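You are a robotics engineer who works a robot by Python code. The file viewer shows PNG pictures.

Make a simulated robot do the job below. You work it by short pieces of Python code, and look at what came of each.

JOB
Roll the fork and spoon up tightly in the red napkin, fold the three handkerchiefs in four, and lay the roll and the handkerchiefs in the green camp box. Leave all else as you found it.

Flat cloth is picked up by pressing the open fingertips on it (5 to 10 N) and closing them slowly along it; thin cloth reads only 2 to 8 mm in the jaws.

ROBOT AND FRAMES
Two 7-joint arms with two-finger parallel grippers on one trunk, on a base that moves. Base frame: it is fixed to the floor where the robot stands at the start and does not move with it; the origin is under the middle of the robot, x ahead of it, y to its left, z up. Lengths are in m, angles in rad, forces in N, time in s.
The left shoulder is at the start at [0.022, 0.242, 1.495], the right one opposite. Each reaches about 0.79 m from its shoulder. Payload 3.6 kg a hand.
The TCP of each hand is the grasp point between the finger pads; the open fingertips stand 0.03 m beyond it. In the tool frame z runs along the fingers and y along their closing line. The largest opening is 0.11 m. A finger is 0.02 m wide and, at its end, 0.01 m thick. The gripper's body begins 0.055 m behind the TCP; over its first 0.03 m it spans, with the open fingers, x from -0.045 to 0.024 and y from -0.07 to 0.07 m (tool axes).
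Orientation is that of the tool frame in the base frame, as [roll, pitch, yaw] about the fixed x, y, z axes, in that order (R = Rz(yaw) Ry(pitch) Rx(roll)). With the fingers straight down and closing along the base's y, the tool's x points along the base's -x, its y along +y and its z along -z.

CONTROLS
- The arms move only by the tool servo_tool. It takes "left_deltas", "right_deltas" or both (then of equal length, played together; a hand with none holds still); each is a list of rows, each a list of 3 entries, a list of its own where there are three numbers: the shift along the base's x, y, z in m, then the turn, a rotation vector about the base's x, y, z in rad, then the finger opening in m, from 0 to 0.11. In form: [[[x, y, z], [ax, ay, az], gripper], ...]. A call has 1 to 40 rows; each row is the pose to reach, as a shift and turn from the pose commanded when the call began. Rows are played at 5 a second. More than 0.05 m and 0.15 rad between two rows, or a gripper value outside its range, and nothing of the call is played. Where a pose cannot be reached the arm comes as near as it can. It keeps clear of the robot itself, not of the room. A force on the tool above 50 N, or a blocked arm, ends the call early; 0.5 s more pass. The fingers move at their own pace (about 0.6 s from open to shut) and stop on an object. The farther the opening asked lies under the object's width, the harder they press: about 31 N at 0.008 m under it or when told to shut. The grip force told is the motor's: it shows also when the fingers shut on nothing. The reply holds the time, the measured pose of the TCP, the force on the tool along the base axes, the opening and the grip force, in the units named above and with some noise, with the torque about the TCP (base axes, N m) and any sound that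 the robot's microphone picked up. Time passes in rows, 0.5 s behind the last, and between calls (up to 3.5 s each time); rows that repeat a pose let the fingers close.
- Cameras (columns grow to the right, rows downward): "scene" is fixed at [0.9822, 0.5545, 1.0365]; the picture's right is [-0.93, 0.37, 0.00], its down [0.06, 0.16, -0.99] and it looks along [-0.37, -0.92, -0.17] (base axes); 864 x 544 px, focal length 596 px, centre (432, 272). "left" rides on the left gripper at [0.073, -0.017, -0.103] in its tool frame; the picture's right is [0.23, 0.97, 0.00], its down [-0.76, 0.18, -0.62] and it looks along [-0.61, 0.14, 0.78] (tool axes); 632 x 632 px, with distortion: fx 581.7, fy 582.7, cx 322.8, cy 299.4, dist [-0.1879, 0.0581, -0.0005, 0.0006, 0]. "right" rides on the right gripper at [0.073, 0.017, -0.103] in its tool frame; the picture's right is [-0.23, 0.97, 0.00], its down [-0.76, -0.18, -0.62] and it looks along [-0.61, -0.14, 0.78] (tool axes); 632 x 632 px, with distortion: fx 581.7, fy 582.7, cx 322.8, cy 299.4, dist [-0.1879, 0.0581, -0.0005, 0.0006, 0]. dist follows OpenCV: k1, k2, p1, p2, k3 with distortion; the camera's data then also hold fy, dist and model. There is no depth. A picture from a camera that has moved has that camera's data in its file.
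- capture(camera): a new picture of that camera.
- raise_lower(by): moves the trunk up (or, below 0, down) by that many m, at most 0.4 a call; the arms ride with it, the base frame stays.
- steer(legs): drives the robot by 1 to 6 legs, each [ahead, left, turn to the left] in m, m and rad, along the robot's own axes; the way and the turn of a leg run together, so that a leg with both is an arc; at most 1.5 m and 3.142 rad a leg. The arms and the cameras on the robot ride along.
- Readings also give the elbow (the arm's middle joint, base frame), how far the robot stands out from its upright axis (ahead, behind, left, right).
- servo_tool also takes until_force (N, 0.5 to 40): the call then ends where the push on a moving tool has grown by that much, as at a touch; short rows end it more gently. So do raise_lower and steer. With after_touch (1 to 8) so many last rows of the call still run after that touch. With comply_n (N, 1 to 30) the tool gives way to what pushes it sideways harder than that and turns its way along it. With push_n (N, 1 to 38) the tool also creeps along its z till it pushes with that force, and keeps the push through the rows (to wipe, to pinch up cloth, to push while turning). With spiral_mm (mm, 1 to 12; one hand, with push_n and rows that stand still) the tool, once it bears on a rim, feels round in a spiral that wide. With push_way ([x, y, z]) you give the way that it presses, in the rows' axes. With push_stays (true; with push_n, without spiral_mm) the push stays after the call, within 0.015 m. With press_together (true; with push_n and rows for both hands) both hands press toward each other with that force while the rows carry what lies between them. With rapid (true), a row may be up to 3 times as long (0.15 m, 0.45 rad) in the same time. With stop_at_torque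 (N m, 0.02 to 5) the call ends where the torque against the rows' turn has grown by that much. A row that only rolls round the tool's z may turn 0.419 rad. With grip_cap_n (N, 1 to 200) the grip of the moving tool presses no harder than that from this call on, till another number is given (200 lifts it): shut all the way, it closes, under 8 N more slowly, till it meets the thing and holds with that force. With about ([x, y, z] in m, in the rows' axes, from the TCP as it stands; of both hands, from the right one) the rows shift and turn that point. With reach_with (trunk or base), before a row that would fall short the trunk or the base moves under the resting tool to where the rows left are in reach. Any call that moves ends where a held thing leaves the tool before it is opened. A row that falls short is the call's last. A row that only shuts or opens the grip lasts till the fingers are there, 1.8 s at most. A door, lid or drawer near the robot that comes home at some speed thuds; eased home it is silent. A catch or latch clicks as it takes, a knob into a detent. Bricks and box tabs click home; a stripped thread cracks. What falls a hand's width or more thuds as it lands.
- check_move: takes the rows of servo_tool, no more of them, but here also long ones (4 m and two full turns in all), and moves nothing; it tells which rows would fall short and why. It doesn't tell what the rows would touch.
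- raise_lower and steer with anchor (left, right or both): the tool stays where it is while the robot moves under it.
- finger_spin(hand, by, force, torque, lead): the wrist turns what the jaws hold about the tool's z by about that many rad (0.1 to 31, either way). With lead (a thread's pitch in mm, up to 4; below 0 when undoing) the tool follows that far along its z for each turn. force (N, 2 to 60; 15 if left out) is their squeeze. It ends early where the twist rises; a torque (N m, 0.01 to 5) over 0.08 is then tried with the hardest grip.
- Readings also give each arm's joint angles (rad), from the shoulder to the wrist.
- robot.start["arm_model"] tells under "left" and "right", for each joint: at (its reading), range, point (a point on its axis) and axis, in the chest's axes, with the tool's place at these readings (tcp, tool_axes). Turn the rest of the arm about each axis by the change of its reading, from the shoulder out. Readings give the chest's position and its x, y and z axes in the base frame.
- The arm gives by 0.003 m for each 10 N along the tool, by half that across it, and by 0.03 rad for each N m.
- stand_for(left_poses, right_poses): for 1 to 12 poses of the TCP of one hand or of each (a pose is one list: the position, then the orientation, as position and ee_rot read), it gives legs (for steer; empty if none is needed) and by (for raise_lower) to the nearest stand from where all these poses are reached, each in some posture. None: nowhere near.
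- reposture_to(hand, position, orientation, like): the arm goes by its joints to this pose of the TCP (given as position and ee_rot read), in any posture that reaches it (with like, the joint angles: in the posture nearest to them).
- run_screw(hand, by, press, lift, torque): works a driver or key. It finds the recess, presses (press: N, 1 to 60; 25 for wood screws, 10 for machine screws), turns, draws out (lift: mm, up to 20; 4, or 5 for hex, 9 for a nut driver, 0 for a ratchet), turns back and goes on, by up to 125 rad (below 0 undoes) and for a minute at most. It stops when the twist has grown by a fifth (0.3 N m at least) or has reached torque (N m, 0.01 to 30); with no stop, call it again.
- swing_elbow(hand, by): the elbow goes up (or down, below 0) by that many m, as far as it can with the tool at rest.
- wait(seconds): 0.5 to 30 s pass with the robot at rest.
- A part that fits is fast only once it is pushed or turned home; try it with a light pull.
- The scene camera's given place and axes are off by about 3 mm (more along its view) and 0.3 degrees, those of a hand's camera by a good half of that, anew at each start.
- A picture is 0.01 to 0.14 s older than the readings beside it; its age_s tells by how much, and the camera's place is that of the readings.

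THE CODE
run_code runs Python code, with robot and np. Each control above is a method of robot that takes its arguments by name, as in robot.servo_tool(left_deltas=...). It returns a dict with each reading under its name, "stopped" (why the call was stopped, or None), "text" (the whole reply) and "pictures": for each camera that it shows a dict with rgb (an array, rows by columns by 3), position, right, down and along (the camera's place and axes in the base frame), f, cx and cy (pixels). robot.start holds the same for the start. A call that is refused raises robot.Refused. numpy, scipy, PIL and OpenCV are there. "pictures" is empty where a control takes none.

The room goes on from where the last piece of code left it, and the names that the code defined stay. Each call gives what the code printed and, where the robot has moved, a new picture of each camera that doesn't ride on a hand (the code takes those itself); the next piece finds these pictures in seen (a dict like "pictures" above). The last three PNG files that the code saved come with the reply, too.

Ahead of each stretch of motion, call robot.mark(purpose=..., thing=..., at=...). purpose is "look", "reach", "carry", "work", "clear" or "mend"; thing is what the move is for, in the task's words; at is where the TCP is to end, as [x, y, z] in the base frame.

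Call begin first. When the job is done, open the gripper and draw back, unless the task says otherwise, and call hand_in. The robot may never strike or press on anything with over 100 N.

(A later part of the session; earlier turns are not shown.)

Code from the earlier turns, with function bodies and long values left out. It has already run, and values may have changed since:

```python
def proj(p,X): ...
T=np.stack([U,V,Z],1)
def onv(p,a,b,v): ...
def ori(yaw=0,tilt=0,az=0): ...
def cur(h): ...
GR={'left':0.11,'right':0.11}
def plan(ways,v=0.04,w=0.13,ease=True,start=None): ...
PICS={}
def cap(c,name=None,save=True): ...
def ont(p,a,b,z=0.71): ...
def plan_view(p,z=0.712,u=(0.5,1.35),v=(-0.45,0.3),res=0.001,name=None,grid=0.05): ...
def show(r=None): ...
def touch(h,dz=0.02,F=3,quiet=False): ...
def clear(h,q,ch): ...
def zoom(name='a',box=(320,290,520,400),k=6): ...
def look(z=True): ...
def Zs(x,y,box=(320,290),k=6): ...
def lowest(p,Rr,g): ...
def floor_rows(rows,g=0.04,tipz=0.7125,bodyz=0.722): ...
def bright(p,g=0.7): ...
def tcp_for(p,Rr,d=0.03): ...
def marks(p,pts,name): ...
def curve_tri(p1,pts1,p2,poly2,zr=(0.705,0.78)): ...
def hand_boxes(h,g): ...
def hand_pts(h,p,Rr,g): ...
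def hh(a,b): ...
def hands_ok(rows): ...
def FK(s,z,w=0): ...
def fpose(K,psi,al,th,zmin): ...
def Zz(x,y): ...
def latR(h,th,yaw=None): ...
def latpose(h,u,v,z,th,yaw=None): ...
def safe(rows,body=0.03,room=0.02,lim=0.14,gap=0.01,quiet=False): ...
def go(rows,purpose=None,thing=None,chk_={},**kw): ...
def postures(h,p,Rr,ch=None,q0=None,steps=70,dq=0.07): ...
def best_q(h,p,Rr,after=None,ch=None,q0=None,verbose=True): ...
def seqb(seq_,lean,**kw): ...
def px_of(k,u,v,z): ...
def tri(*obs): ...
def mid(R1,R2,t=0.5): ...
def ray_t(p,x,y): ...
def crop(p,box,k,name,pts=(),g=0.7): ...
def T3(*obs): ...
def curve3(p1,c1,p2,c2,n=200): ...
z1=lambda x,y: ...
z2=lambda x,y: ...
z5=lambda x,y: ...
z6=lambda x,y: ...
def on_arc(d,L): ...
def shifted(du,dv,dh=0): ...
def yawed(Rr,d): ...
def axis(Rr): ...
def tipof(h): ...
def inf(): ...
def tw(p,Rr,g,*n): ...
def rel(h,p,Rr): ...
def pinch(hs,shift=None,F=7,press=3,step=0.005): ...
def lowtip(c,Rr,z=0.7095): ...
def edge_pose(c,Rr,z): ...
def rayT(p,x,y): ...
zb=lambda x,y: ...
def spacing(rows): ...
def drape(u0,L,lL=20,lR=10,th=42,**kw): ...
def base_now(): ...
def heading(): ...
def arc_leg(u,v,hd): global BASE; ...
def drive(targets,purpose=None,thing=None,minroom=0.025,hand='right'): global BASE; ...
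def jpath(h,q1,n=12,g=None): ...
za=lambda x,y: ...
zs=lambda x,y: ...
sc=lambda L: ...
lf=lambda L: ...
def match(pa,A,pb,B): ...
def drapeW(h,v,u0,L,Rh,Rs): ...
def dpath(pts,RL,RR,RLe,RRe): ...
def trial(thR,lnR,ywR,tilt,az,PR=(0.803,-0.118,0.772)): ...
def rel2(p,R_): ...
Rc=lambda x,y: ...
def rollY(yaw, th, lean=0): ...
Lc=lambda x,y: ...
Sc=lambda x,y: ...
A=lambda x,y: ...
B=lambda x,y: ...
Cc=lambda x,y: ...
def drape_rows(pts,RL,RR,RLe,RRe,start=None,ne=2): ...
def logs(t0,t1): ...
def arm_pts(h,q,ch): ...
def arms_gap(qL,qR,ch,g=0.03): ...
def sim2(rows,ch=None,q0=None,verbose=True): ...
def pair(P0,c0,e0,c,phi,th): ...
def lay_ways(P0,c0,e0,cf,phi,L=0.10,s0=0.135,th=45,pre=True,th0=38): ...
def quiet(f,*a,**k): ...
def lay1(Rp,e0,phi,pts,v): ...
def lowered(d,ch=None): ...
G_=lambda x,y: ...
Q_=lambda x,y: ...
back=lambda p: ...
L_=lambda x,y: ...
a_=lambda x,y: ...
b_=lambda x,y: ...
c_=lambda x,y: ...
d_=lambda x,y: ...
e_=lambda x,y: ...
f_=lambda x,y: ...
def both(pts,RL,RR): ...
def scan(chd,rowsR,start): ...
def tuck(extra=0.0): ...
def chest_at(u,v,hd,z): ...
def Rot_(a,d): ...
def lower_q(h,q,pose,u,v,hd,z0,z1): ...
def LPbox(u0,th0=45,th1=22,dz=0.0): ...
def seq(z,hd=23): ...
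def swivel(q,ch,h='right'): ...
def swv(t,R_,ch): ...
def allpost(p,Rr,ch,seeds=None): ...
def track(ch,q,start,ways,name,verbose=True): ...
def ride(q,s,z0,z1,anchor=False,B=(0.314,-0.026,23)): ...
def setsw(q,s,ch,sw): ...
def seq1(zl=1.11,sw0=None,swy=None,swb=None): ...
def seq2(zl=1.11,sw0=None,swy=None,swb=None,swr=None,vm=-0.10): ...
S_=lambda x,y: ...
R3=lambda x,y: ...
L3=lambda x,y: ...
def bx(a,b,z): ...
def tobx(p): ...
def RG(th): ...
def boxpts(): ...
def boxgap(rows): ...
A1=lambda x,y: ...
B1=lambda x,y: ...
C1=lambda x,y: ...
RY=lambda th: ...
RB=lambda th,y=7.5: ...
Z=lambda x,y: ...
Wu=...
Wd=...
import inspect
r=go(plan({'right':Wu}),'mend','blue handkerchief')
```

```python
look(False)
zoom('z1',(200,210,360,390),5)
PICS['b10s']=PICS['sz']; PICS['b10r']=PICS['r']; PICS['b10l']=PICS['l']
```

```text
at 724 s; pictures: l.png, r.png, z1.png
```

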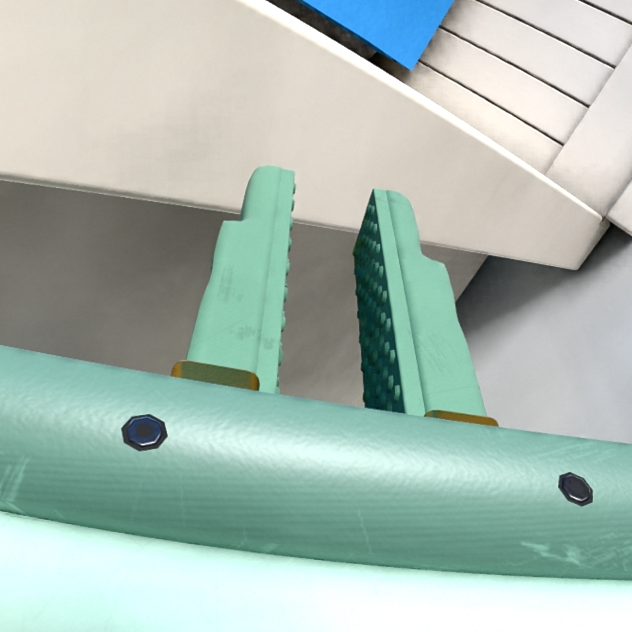

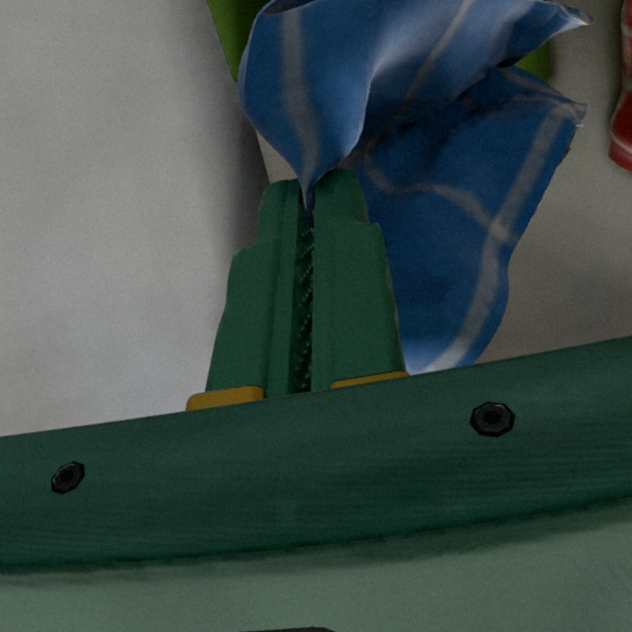

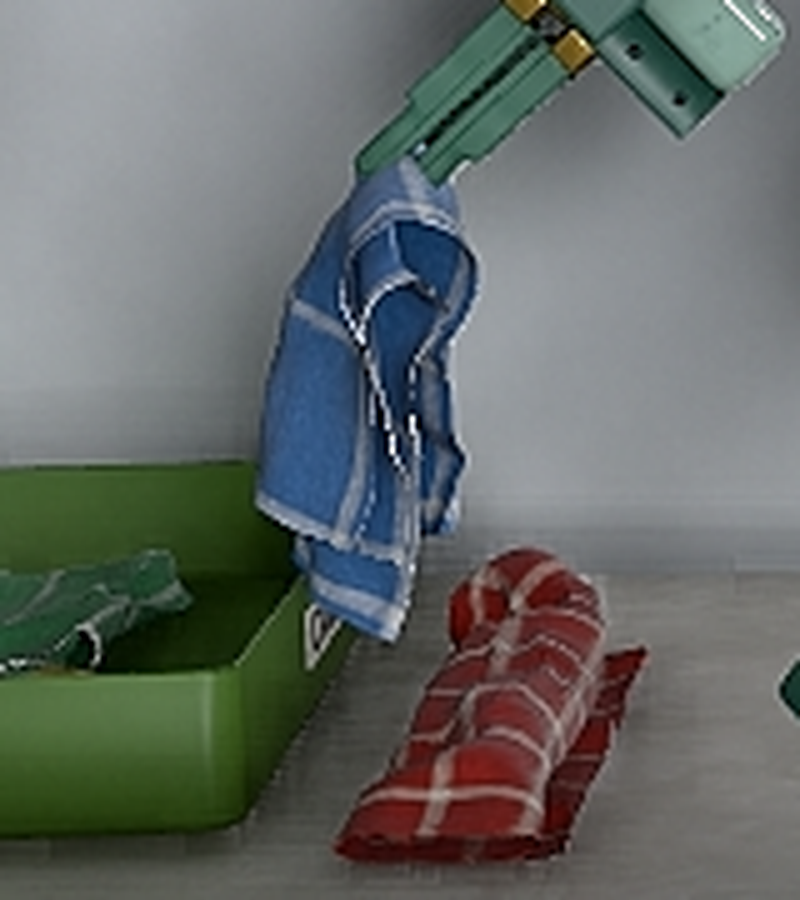

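```python
r=go(plan({'right':Wd}),'mend','blue handkerchief')
print(None if r is None else r['stopped'])
```

```text
right q [ 0.77  0.55 -0.07  1.34  0.74 -1.43 -0.87] err 0.0002 elbow [ 0.719 -0.285  0.891] room 0.057 body 0.154 limit 0.24
hands gap 0.312 (row 0), lowest body z 0.803, room 0.115
  >> right joints allow a turn about the tool's z of: [6.109, -2.443]
l [0.7536 0.2663 0.8624] z [ 0.63  0.21 -0.74] x [-0.35  0.94 -0.03] w 0.0185 g 0.0 F [-0.3  0.4  0.2] elb [0.463 0.451 0.936] q [ 1.12  0.52 -1.2   2.14  1.02 -2.    0.35]
r [ 1.1105 -0.1907  0.808 ] z [ 0.65  0.05 -0.76] x [ 0.07 -1.    0.  ] w 0.0022 g 31.1 F [0.4 0.8 0.2] elb [ 0.718 -0.287  0.891] q [ 0.76  0.55 -0.08  1.35  0.74 -1.42 -0.87]
t 727.9 base [ 0.318 -0.023] 23.8 chest [0.39  0.009 1.11 ] cx [ 0.89   0.396 -0.225]
None
at 728 s; pictures: scene
```

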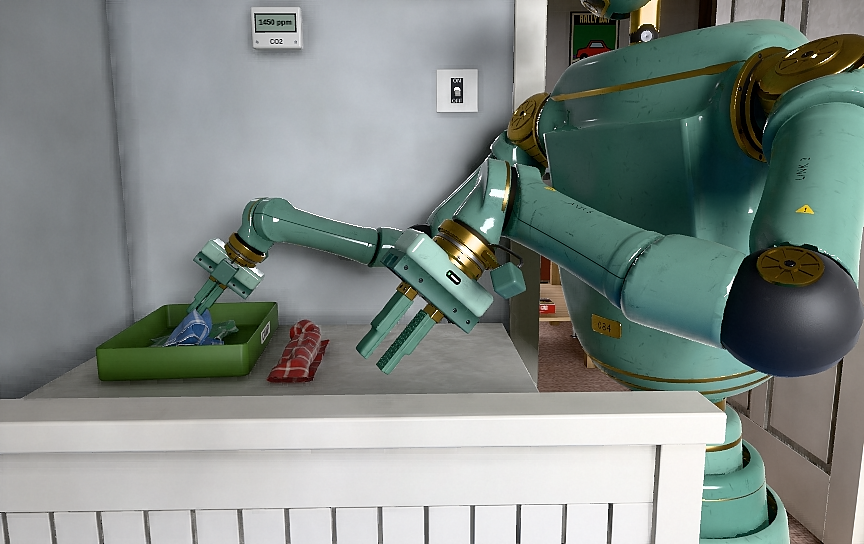

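```python
cap('right'); PICS['b11r']=PICS['right']
zoom('z1',(110,240,330,390),4)
PICS['b11s']=PICS['sz']
```

```text
at 728 s; pictures: right.png, z1.png
```

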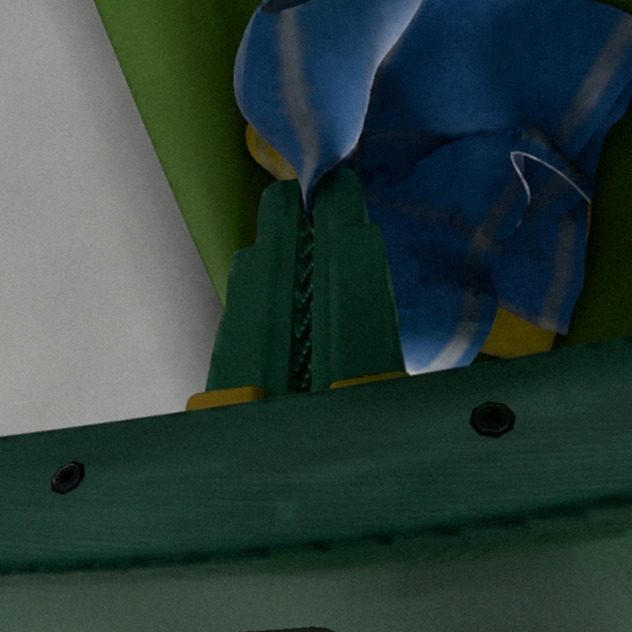

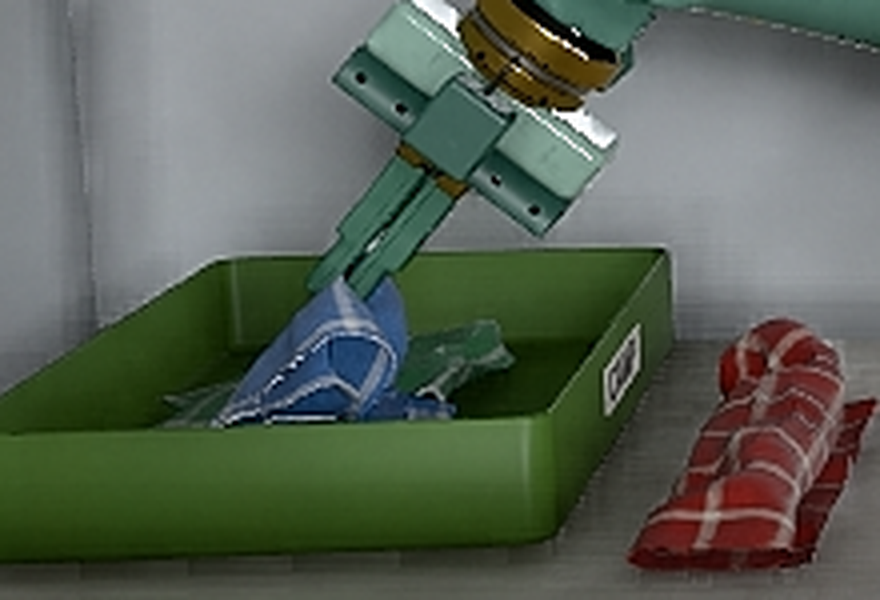

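```python
Wu2=[tw((1.115,-0.18,0.865),RY(43),0,3),tw((1.06,-0.16,0.912),RY(45),0,3),tw((0.945,-0.13,0.908),RY(47),0,4)]
Wd2=[tw((0.945,-0.14,0.872),RY(45),0,3),tw((0.985,-0.155,0.835),RY(42),0,4),tw((1.025,-0.17,0.802),RY(39),0,4),tw((1.065,-0.18,0.783),RY(37),0,3)]
Wd3=[tw((1.15,-0.187,0.772),RY(39),0,6),tw((1.205,-0.187,0.765),RY(44),0,4)]
rows=plan({'right':Wu2+Wd2+Wd3})
print(len(rows['right']))
print(safe(rows))
print(boxgap(rows))
```

```text
34
right q [ 1.05  0.5  -0.21  0.79  0.63 -0.99 -1.12] err 0.0001 elbow [ 0.767 -0.245  0.938] room 0.035 body 0.156 limit 0.18
hands gap 0.311 (row 9), lowest body z 0.775, room 0.117
True
box gap 0.032 row 33 of 34
0.03170191461265632
at 728 s; pictures: none, as the robot has not moved
```

```python
r=go(plan({'right':Wu2}),'mend','blue handkerchief')
print(None if r is None else r['stopped'])
```

```text
right q [ 0.5   0.39  0.02  2.34  0.96 -2.32 -0.27] err 0.0000 elbow [ 0.651 -0.27   0.836] room 0.059 body 0.156 limit 0.18
hands gap 0.311 (row 9), lowest body z 0.831, room 0.117
  >> right joints allow a turn about the tool's z of: [1.92, -3.316]
l [0.7535 0.2662 0.8625] z [ 0.63  0.21 -0.74] x [-0.35  0.94 -0.03] w 0.0185 g 0.0 F [-0.1 -0.   0.3] elb [0.463 0.451 0.936] q [ 1.12  0.52 -1.2   2.14  1.02 -2.    0.35]
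r [ 0.9232 -0.1321  0.929 ] z [ 0.73  0.05 -0.68] x [ 0.07 -1.   -0.  ] w 0.0022 g 31.0 F [0.7 0.8 0. ] elb [ 0.649 -0.263  0.834] q [ 0.5   0.36  0.04  2.34  0.96 -2.34 -0.29]
t 730.5 base [ 0.318 -0.023] 23.8 chest [0.39  0.009 1.11 ] cx [ 0.89   0.396 -0.226]
None
at 731 s; pictures: scene
```

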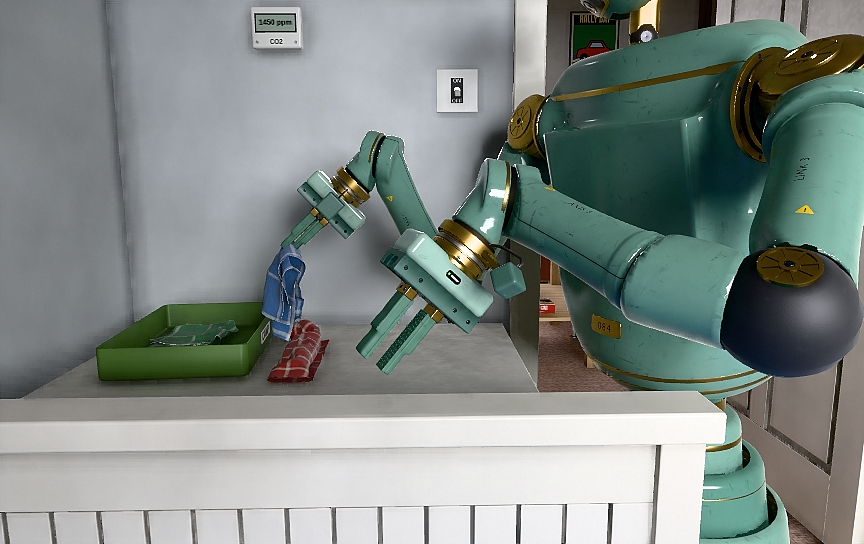

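```python
cap('right'); PICS['b12r']=PICS['right']
zoom('z1',(200,210,360,390),5)
PICS['b12s']=PICS['sz']
```

```text
at 732 s; pictures: right.png, z1.png
```

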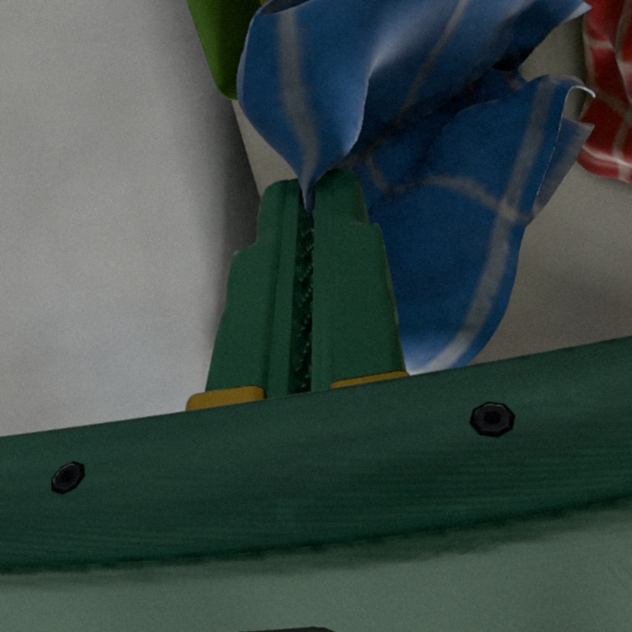

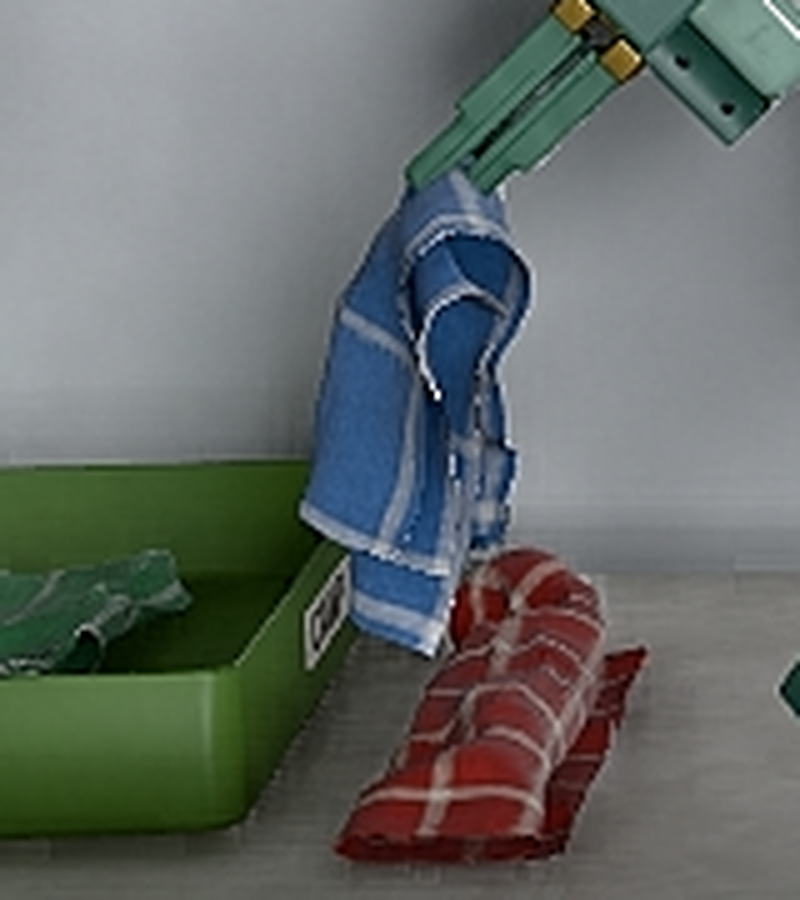

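```python
Wd2=[tw((0.943,-0.14,0.858),RY(45),0,4),tw((0.978,-0.155,0.825),RY(42),0,4),tw((1.022,-0.17,0.798),RY(39),0,4),tw((1.06,-0.18,0.783),RY(37),0,4)]
r=go(plan({'right':Wd2}),'mend','blue handkerchief')
print(None if r is None else r['stopped'])
```

```text
right q [ 0.57  0.55 -0.02  1.67  0.82 -1.66 -0.68] err 0.0000 elbow [ 0.68  -0.305  0.865] room 0.035 body 0.153 limit 0.19
hands gap 0.313 (row 0), lowest body z 0.807, room 0.125
  >> right joints allow a turn about the tool's z of: [5.061, -2.793]
l [0.7535 0.2662 0.8625] z [ 0.63  0.21 -0.74] x [-0.35  0.94 -0.03] w 0.0185 g 0.0 F [-0.2  0.   0.3] elb [0.463 0.451 0.936] q [ 1.12  0.52 -1.2   2.14  1.02 -2.    0.35]
r [ 1.0416 -0.1811  0.8067] z [ 0.6   0.04 -0.8 ] x [ 0.07 -1.   -0.  ] w 0.0022 g 31.1 F [ 0.3  0.6 -0.1] elb [ 0.679 -0.309  0.866] q [ 0.57  0.56 -0.03  1.67  0.83 -1.65 -0.67]
t 735.5 base [ 0.318 -0.023] 23.8 chest [0.39  0.009 1.11 ] cx [ 0.89   0.396 -0.226]
None
at 736 s; pictures: scene
```

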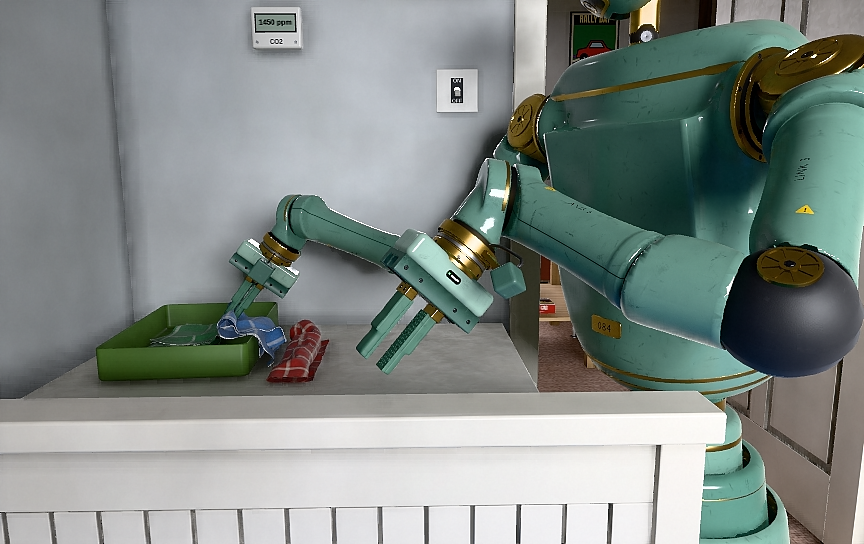

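```python
cap('right'); PICS['b13r']=PICS['right']
zoom('z1',(170,260,350,395),5)
PICS['b13s']=PICS['sz']
```

```text
at 736 s; pictures: right.png, z1.png
```

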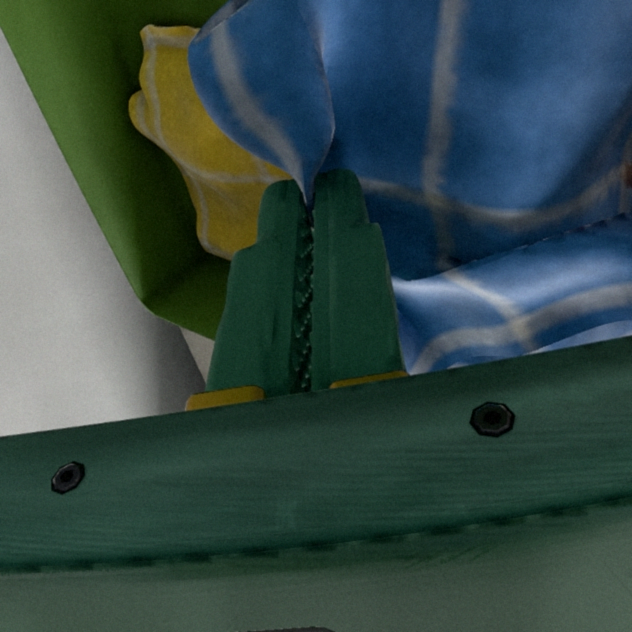

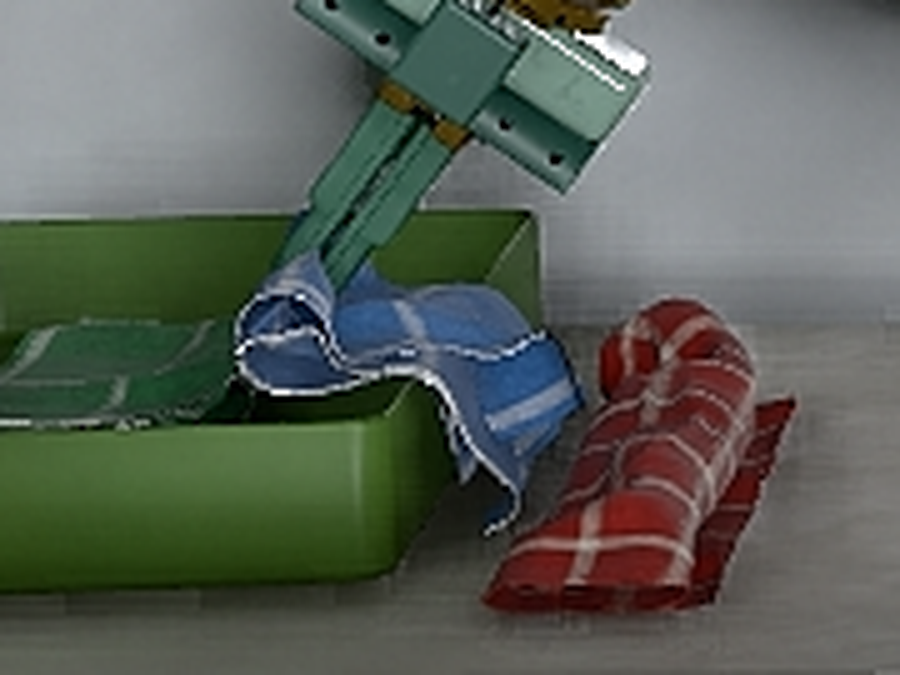

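```python
Wd3=[tw((1.15,-0.187,0.772),RY(39),0,8),tw((1.205,-0.187,0.762),RY(44),0,6)]
r=go(plan({'right':Wd3}),'mend','blue handkerchief')
print(None if r is None else r['stopped'])
```

```text
right q [ 1.05  0.5  -0.22  0.78  0.62 -0.98 -1.12] err 0.0000 elbow [ 0.767 -0.245  0.938] room 0.043 body 0.187 limit 0.75
hands gap 0.399 (row 0), lowest body z 0.772, room 0.117
  >> right joints allow a turn about the tool's z of: [5.585, -2.094]
l [0.7535 0.2662 0.8625] z [ 0.63  0.21 -0.74] x [-0.35  0.94 -0.03] w 0.0185 g 0.1 F [-0.2  0.2  0.4] elb [0.463 0.451 0.936] q [ 1.12  0.52 -1.2   2.14  1.02 -2.    0.35]
r [ 1.1846 -0.1883  0.7831] z [ 0.69  0.04 -0.72] x [ 0.07 -1.    0.  ] w 0.0022 g 31.1 F [0.4 0.8 0. ] elb [ 0.768 -0.245  0.94 ] q [ 1.06  0.5  -0.23  0.77  0.63 -0.98 -1.11]
t 739.5 base [ 0.318 -0.023] 23.8 chest [0.39  0.009 1.11 ] cx [ 0.89   0.396 -0.226]
None
at 739 s; pictures: scene
```

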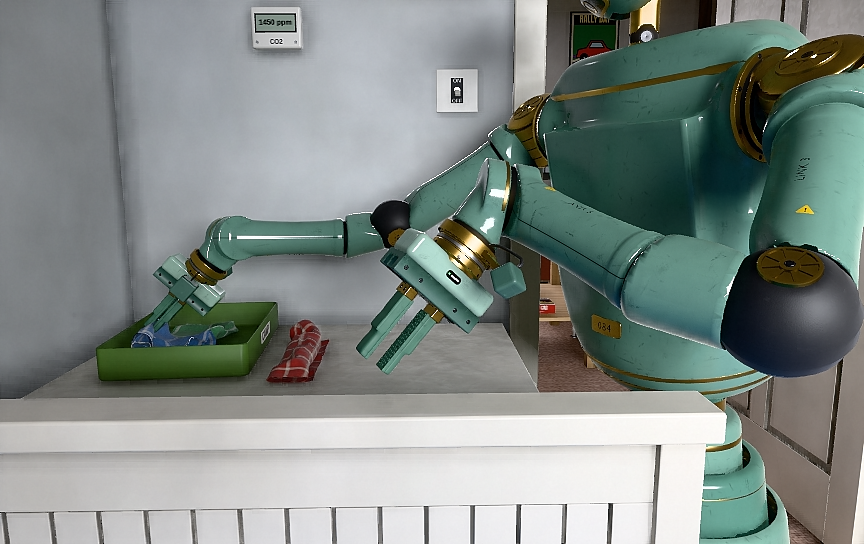

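```python
cap('right'); PICS['b14r']=PICS['right']
zoom('z1',(100,260,300,395),5)
PICS['b14s']=PICS['sz']
```

```text
at 739 s; pictures: right.png, z1.png
```

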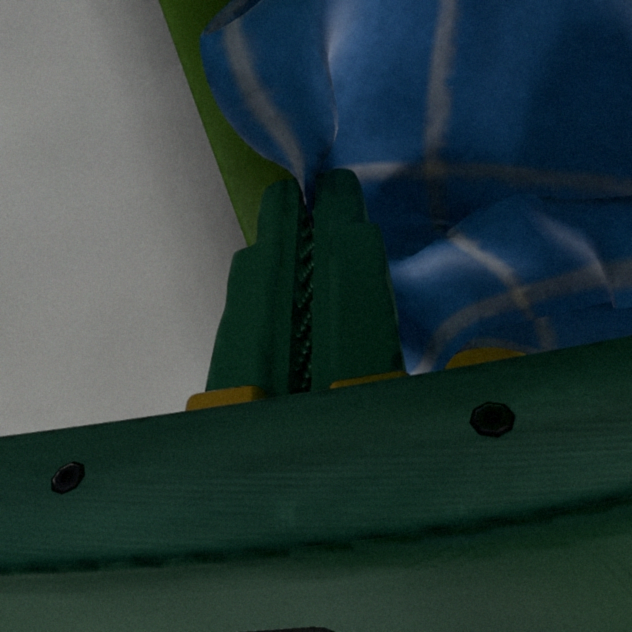

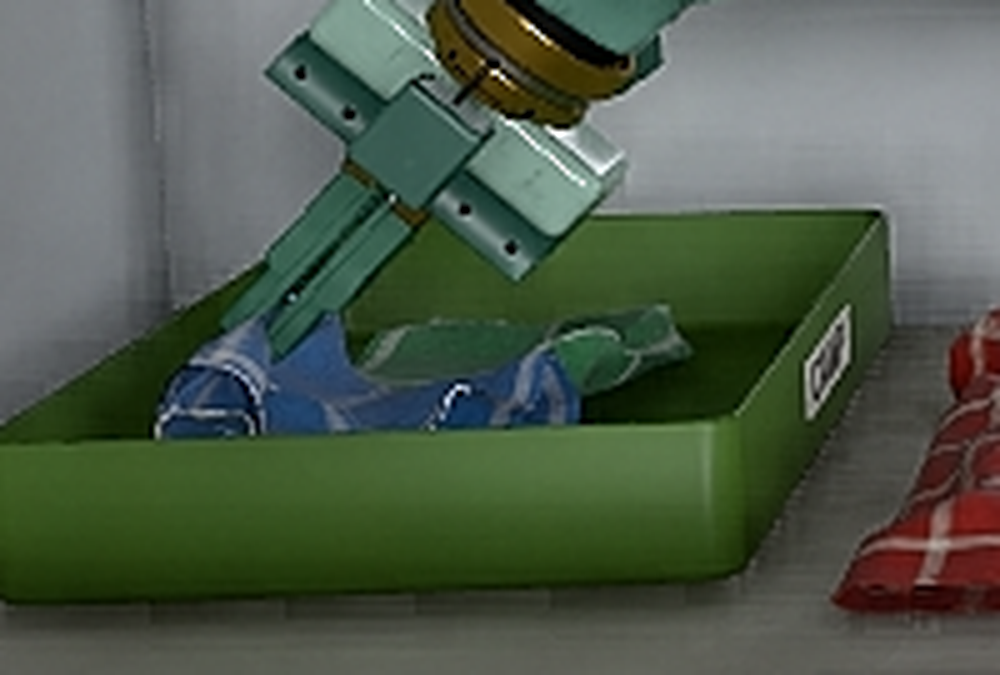

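```python
R44=RY(44); zf=R44.apply([0,0,1])
t0=np.array([1.207,-0.187,0.758])
W=[tw(t0,R44,0.018,2),tw(t0,R44,0.018,1),tw(t0-0.04*zf+np.array([0,0,0.008]),R44,0.018,3),tw((1.15,-0.19,0.83),ori(125,33,0),0.06,5),tw((1.14,-0.19,0.845),ori(160,27,0),0.09,5)]
rows=plan({'right':W})
print(len(rows['right']),safe(rows),boxgap(rows))
```

```text
right q [ 1.12  0.66 -0.38  1.13  1.11 -1.76 -1.85] err 0.0001 elbow [ 0.776 -0.285  0.969] room 0.062 body 0.197 limit 0.71
hands gap 0.444 (row 5), lowest body z 0.768, room 0.111
box gap 0.024 row 1 of 16
16 True 0.02441907846699706
at 739 s; pictures: none, as the robot has not moved
```

```python
r=go(rows,'clear','blue handkerchief')
print(None if r is None else r['stopped'])
```

```text
right q [ 1.12  0.66 -0.38  1.13  1.11 -1.76 -1.85] err 0.0001 elbow [ 0.776 -0.285  0.969] room 0.062 body 0.197 limit 0.71
hands gap 0.444 (row 5), lowest body z 0.768, room 0.111
  >> right joints allow a turn about the tool's z of: [6.109, -1.222]
l [0.7535 0.2662 0.8625] z [ 0.63  0.21 -0.74] x [-0.35  0.94 -0.03] w 0.0185 g 0.0 F [0.1 0.3 0.3] elb [0.462 0.45  0.936] q [ 1.12  0.52 -1.2   2.14  1.02 -2.    0.35]
r [ 1.1261 -0.1905  0.8719] z [ 0.45  0.   -0.89] x [ 0.84 -0.34  0.42] w 0.0903 g 0.2 F [-0.   0.3 -0.1] elb [ 0.775 -0.283  0.969] q [ 1.12  0.65 -0.35  1.13  1.1  -1.77 -1.86]
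t 743.1 base [ 0.318 -0.023] 23.8 chest [0.39  0.008 1.11 ] cx [ 0.89   0.396 -0.225]
None
at 743 s; pictures: scene
```

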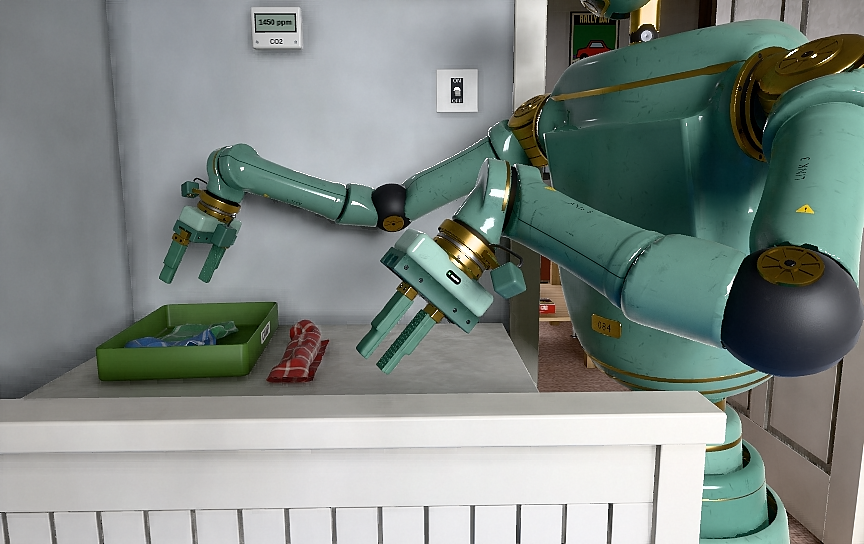

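```python
cap('right'); PICS['b15r']=PICS['right']
zoom('z1',(100,260,300,395),5)
PICS['b15s']=PICS['sz']
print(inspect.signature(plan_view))
plan_view(PICS['b15r'],0.73,(0.98,1.28),(-0.40,-0.04),0.0004,'pv')
```

```text
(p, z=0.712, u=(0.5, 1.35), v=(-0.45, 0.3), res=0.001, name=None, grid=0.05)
at 743 s; pictures: right.png, z1.png, pv.png
```

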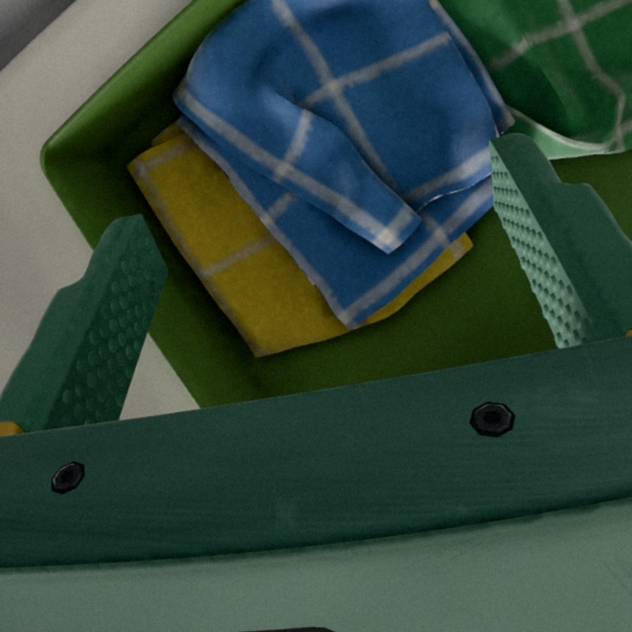

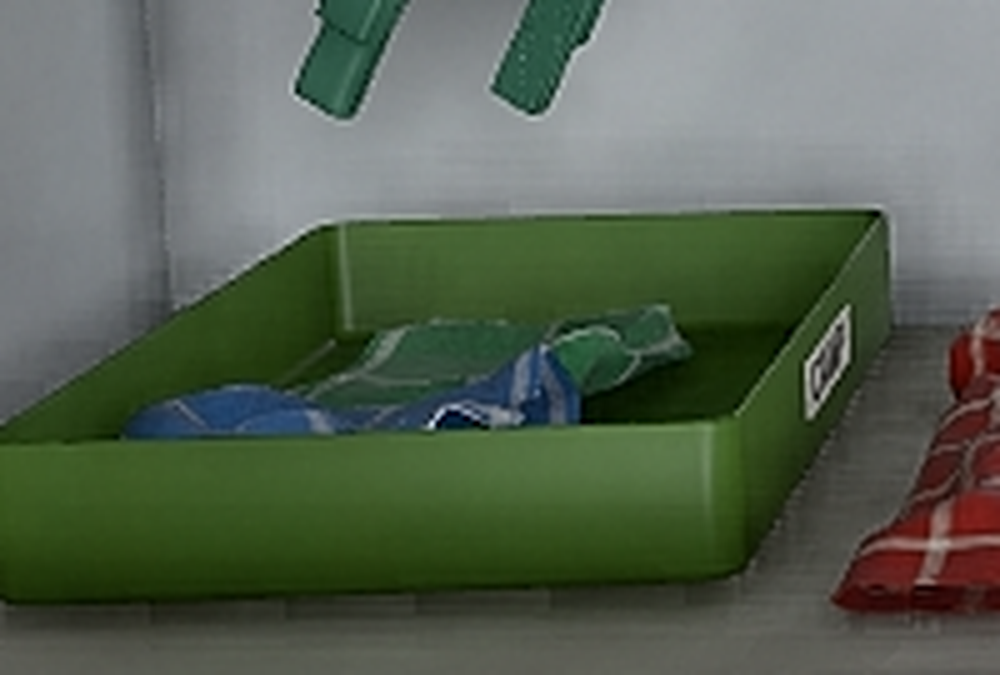

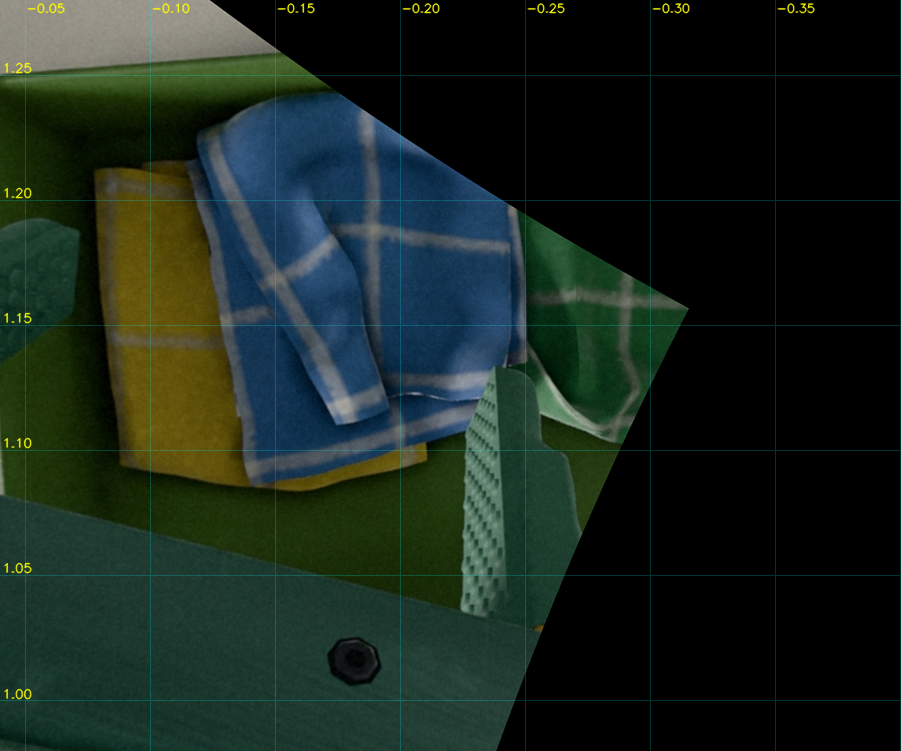

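```python
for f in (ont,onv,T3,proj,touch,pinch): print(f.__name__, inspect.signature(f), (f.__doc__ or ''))
crop(PICS['b15r'],(150,0,530,340),3,'cr',g=0.6)
zoom('z2',(120,315,240,355),9)
```

```text
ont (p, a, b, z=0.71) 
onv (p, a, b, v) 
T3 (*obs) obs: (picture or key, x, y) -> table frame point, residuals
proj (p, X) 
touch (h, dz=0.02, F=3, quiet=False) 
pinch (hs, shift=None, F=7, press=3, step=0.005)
at 743 s; pictures: cr.png, z2.png
```

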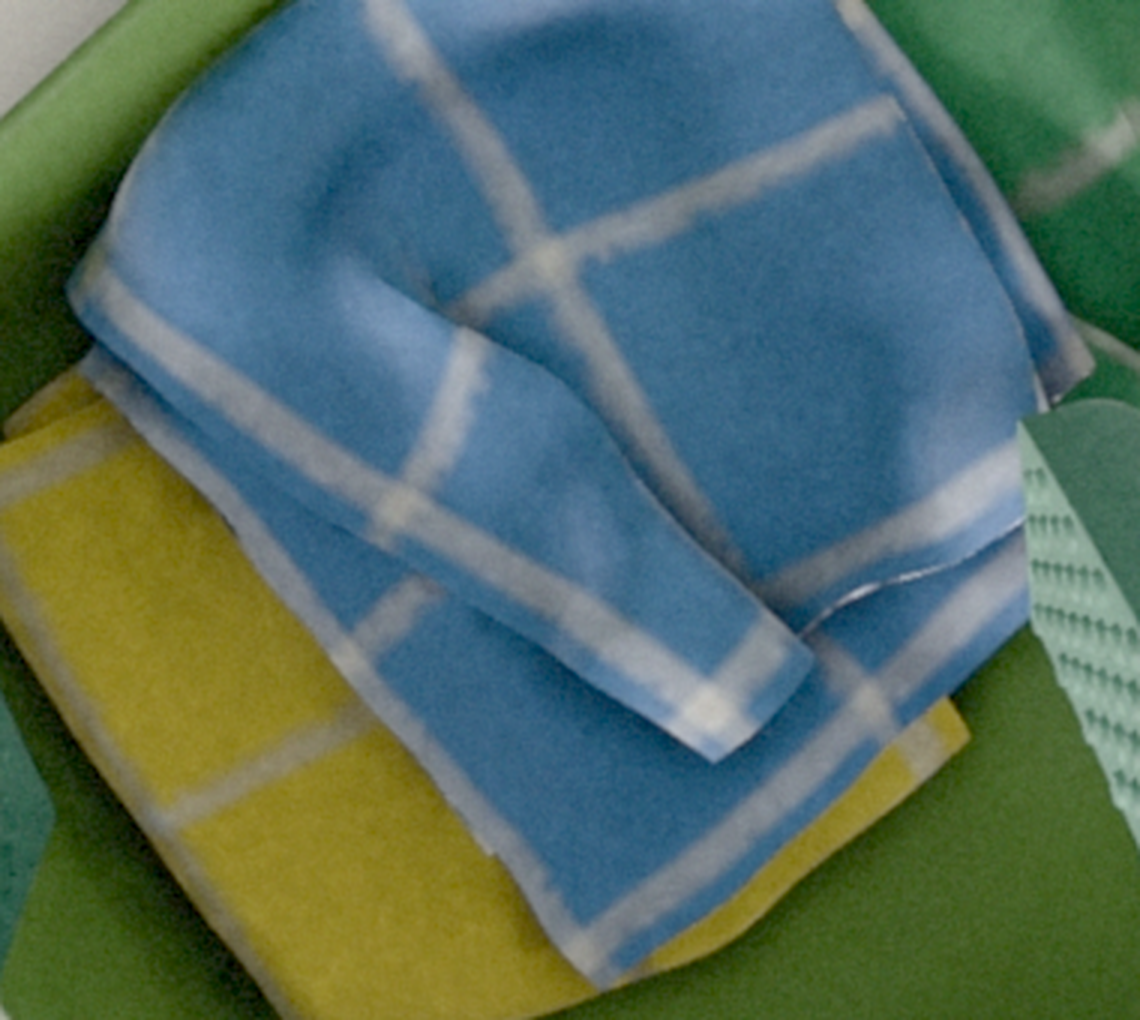

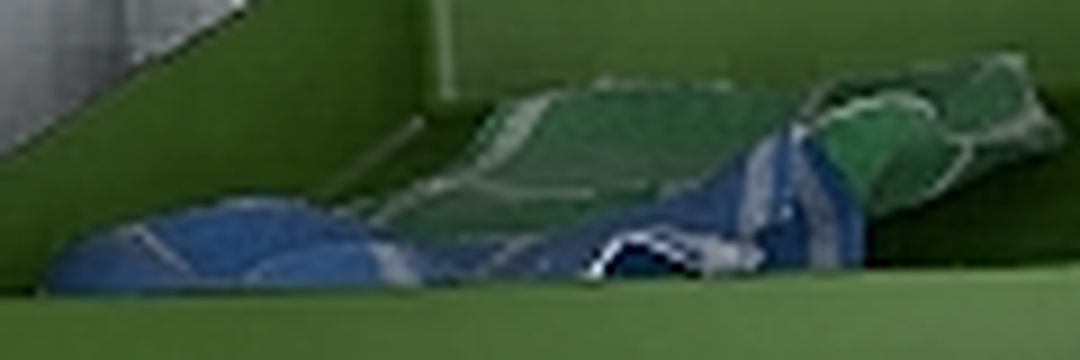

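```python
S=PICS['b15s']; Rr=PICS['b15r']
def hc(x,y): return (150+x/3,y/3)
def sc(x,y): return (120+x/9,315+y/9)
print('corner',T3((Rr,*hc(715,762)),(S,*sc(745,265))))
for q in [(520,635),(560,660),(600,690),(640,715)]:
    print('arch',q,T3((Rr,*hc(*q)),(S,*sc(640,235))))
print('flap stripe at crest',T3((Rr,*hc(470,335)),(S,*sc(380,247))))
print('cross',T3((Rr,*hc(545,262)),(S,*sc(480,265))))
print('right end mid stripe',T3((Rr,*hc(895,110)),(S,*sc(530,238))))
print('right hem corner',T3((Rr,*hc(1060,440)),(S,*sc(795,128))))
print('fold top stripe',T3((Rr,*hc(380,10)),(S,*sc(140,232))))
for z in (0.725,0.73,0.735,0.74,0.745):
    print(z,[np.round(ont(Rr,*hc(*q),z),3)[:2] for q in [(715,762),(810,655),(600,985),(470,335),(400,510)]])
```

```text
corner (array([ 1.1108, -0.1741,  0.7296]), [0.0011, 0.0011])
arch (520, 635) (array([ 1.135 , -0.1626,  0.738 ]), [0.007, 0.007])
arch (560, 660) (array([ 1.1321, -0.1648,  0.7377]), [0.0034, 0.0034])
arch (600, 690) (array([ 1.1287, -0.1664,  0.737 ]), [0.0005, 0.0005])
arch (640, 715) (array([ 1.1259, -0.1686,  0.7367]), [0.0038, 0.0038])
flap stripe at crest (array([ 1.1839, -0.1746,  0.7332]), [0.0002, 0.0002])
cross (array([ 1.1812, -0.1922,  0.725 ]), [0.0085, 0.0085])
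right end mid stripe (array([ 1.1826, -0.244 ,  0.7148]), [0.0004, 0.0004])
right hem corner (array([ 1.1268, -0.2423,  0.7387]), [0.002, 0.002])
fold top stripe (array([ 1.2337, -0.1848,  0.7333]), [0.0022, 0.0022])
0.725 [array([ 1.11 , -0.174]), array([ 1.117, -0.194]), array([ 1.086, -0.139]), array([ 1.186, -0.172]), array([ 1.168, -0.148])]
0.73 [array([ 1.11 , -0.175]), array([ 1.118, -0.195]), array([ 1.086, -0.141]), array([ 1.185, -0.173]), array([ 1.168, -0.15 ])]
0.735 [array([ 1.11 , -0.176]), array([ 1.118, -0.196]), array([ 1.087, -0.142]), array([ 1.184, -0.174]), array([ 1.167, -0.152])]
0.74 [array([ 1.111, -0.177]), array([ 1.118, -0.197]), array([ 1.088, -0.144]), array([ 1.183, -0.176]), array([ 1.166, -0.153])]
0.745 [array([ 1.112, -0.178]), array([ 1.119, -0.197]), array([ 1.089, -0.146]), array([ 1.182, -0.177]), array([ 1.166, -0.155])]
at 743 s; pictures: none, as the robot has not moved
```

```python
from scipy.spatial.transform import Rotation as Rsc
Rb=Rsc.from_rotvec([np.radians(5),0,0])*ori(182,24,0)
print(np.round(Rb.as_matrix().T,3))
tb=np.array([1.141,-0.214,0.748])
Wa=[tw((1.141,-0.208,0.79),Rb,0.014,5),tw(tb,Rb,0.014,3)]
yb=Rb.apply([0,1,0])
t1=tb+np.array([0,0,-0.024])
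Wall=Wa+[tw(t1,Rb,0.014,2),tw(t1-0.033*yb,Rb,0.08,6),tw(t1-0.033*yb+np.array([0,0,0.06]),Rb,0.08,3)]
rows=plan({'right':Wall})
print(len(rows['right']),safe(rows),boxgap(rows))
import dis
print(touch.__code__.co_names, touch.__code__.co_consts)
```

```text
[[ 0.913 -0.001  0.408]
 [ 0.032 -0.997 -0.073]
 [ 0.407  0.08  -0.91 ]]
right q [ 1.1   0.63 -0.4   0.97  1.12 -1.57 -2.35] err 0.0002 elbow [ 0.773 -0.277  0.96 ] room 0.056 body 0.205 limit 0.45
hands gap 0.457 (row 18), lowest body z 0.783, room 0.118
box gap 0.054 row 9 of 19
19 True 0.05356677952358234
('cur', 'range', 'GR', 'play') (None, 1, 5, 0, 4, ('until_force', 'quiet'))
at 743 s; pictures: none, as the robot has not moved
```

```python
r=go(plan({'right':Wa}),'mend','blue handkerchief')
print(None if r is None else r['stopped'])
cap('right'); PICS['b16r']=PICS['right']
```

```text
right q [ 1.06  0.65 -0.39  0.87  1.1  -1.42 -2.49] err 0.0000 elbow [ 0.767 -0.286  0.954] room 0.056 body 0.213 limit 0.51
hands gap 0.469 (row 0), lowest body z 0.807, room 0.118
  >> right joints allow a turn about the tool's z of: [6.283, -0.524]
Traceback (most recent call last):
  File "code501", line 1, in <module>
    r=go(plan({'right':Wa}),'mend','blue handkerchief')
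  File "code73", line 11, in go
    return play(rows,**kw)
  File "code8", line 69, in play
    if not quiet: show(r)
                  ~~~~^^^
  File "code21", line 9, in show
    print(h[0],p.round(4),'z',M[:,2].round(2),'x',M[:,0].round(2),'w',st[h+'_width'],'g',st[h+'_grasp_force'],'F',tb(st[h+'_contact_force']).round(1),'elb',tb(st[h+'_elbow']),'q',np.round(st[h+'_joint angles'],2))
                                                                                                                  ~~^^^^^^^^^^^^^^^^^^^^^^^^
TypeError: 'numpy.ndarray' object is not callable
at 745 s; pictures: scene
```

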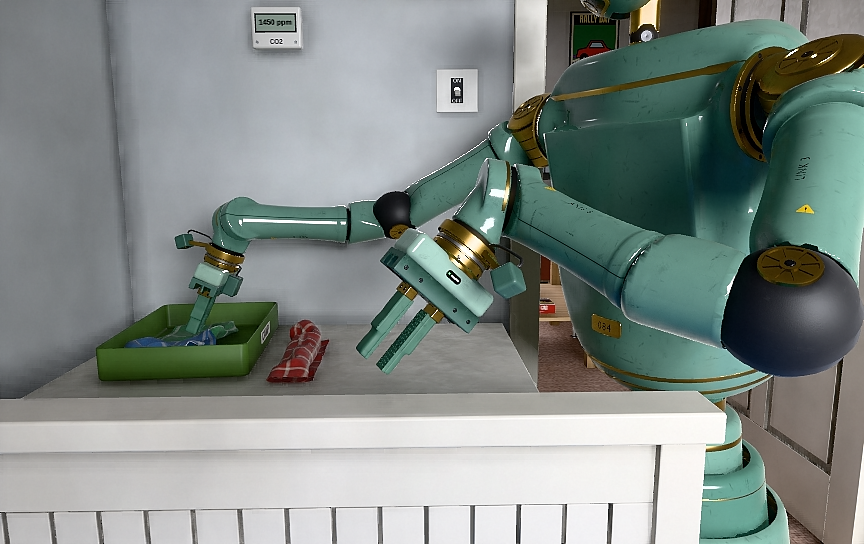

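```python
import types
tipb=tb.copy()
used={}
def names(co):
    s=set(co.co_names)
    for c in co.co_consts:
        if isinstance(c,types.CodeType): s|=names(c)
    return s
G=globals()
for k,v in list(G.items()):
    if isinstance(v,types.FunctionType) and v.__code__.co_filename.startswith('code') and k not in('names',):
        for n in names(v.__code__):
            if n in G: used.setdefault(n,[]).append(k)
for n in ['tb','S','Rr','hc','sc','t0','W','zf','Rb','yb','t1','Wa','rows','q','z','f','R44','Wall','r','Rsc','G','used','k','v','n']:
    if n in used: print(n,used[n])
print({n:type(G[n]).__name__ for n in used if not isinstance(G[n],(types.FunctionType,types.ModuleType))})
import dis
dis.dis(cur)
```

```text
tb ['tri', 'onv', 'show', 'trt', 'elbow_opts', 'tuck', 'curve_tri', 'tri_plan', 'ray_t', 'T3', 'rayT', 'base_now']
{'PICS': 'dict', 'tb': 'ndarray', 'sz': 'dict', 'T': 'ndarray', 'Rot': 'type', 'V': 'ndarray', 'AM': 'dict', 'st': 'dict', 'LOG': 'list', 'RT': 'Rotation', 'TH': 'float64', 'PchipInterpolator': 'type', 'Slerp': 'type', 'GR': 'dict', 'robot': 'Robot', 'Rg': 'Rotation', 'sD': 'dict', 'eg': 'ndarray', 'OBS': 'list', 'vr': 'float', 'vl': 'float', 'Sz': 'dict', 'MF': 'ndarray', 'du_': 'ndarray', 'dv': 'float', 'KT': 'ndarray', 'FPTS': 'ndarray', 'VV': 'dict', 'tr': 'ndarray', 'BASE': 'ndarray', 'up': 'ndarray', 'ch': 'tuple', 's': 'tuple', 'RLs': 'Rotation', 'pR': 'ndarray', 'RRs': 'Rotation', 'Rg3': 'Rotation', 'Rz': 'Rotation', 'tgt': 'tuple', 'BY': 'float64', 'BC': 'ndarray', 'BT': 'cKDTree'}
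 14           RESUME                   0

 15           LOAD_GLOBAL              0 (np)
              LOAD_ATTR                3 (array + NULL|self)
              LOAD_GLOBAL              4 (st)
              LOAD_FAST                0 (h)
              LOAD_CONST               1 ('_position')
              BINARY_OP                0 (+)
              BINARY_SUBSCR
              CALL                     1
              LOAD_GLOBAL              6 (T)
              BINARY_OP                4 (@)
              LOAD_GLOBAL              8 (RT)
              LOAD_ATTR               11 (inv + NULL|self)
              CALL                     0
              LOAD_GLOBAL             12 (Rot)
              LOAD_ATTR               15 (from_euler + NULL|self)
              LOAD_CONST               2 ('xyz')
              LOAD_GLOBAL              4 (st)
              LOAD_FAST                0 (h)
              LOAD_CONST               3 ('_ee_rot')
              BINARY_OP                0 (+)
              BINARY_SUBSCR
              CALL                     2
              BINARY_OP                5 (*)
              BUILD_TUPLE              2
              RETURN_VALUE
at 745 s; pictures: none, as the robot has not moved
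```

```python
def tb(v): return (np.array(v,float)@T).round(4)
show()
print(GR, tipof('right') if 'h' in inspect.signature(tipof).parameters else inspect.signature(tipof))
cap('right'); PICS['b16r']=PICS['right']
print(T3((Rr,*hc(715,762)),(S,*sc(745,265))))
```

```text
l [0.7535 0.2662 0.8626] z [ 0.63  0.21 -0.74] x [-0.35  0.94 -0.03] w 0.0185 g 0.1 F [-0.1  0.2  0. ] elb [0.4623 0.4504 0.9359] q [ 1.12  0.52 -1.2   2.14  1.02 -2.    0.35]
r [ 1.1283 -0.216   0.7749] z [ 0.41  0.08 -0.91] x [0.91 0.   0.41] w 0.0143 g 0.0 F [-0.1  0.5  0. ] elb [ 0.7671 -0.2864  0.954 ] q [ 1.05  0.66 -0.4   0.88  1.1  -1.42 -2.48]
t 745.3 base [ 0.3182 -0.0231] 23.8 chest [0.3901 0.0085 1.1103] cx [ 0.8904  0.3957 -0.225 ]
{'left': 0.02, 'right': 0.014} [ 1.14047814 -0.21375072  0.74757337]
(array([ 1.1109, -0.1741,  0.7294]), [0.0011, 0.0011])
at 745 s; pictures: right.png
```

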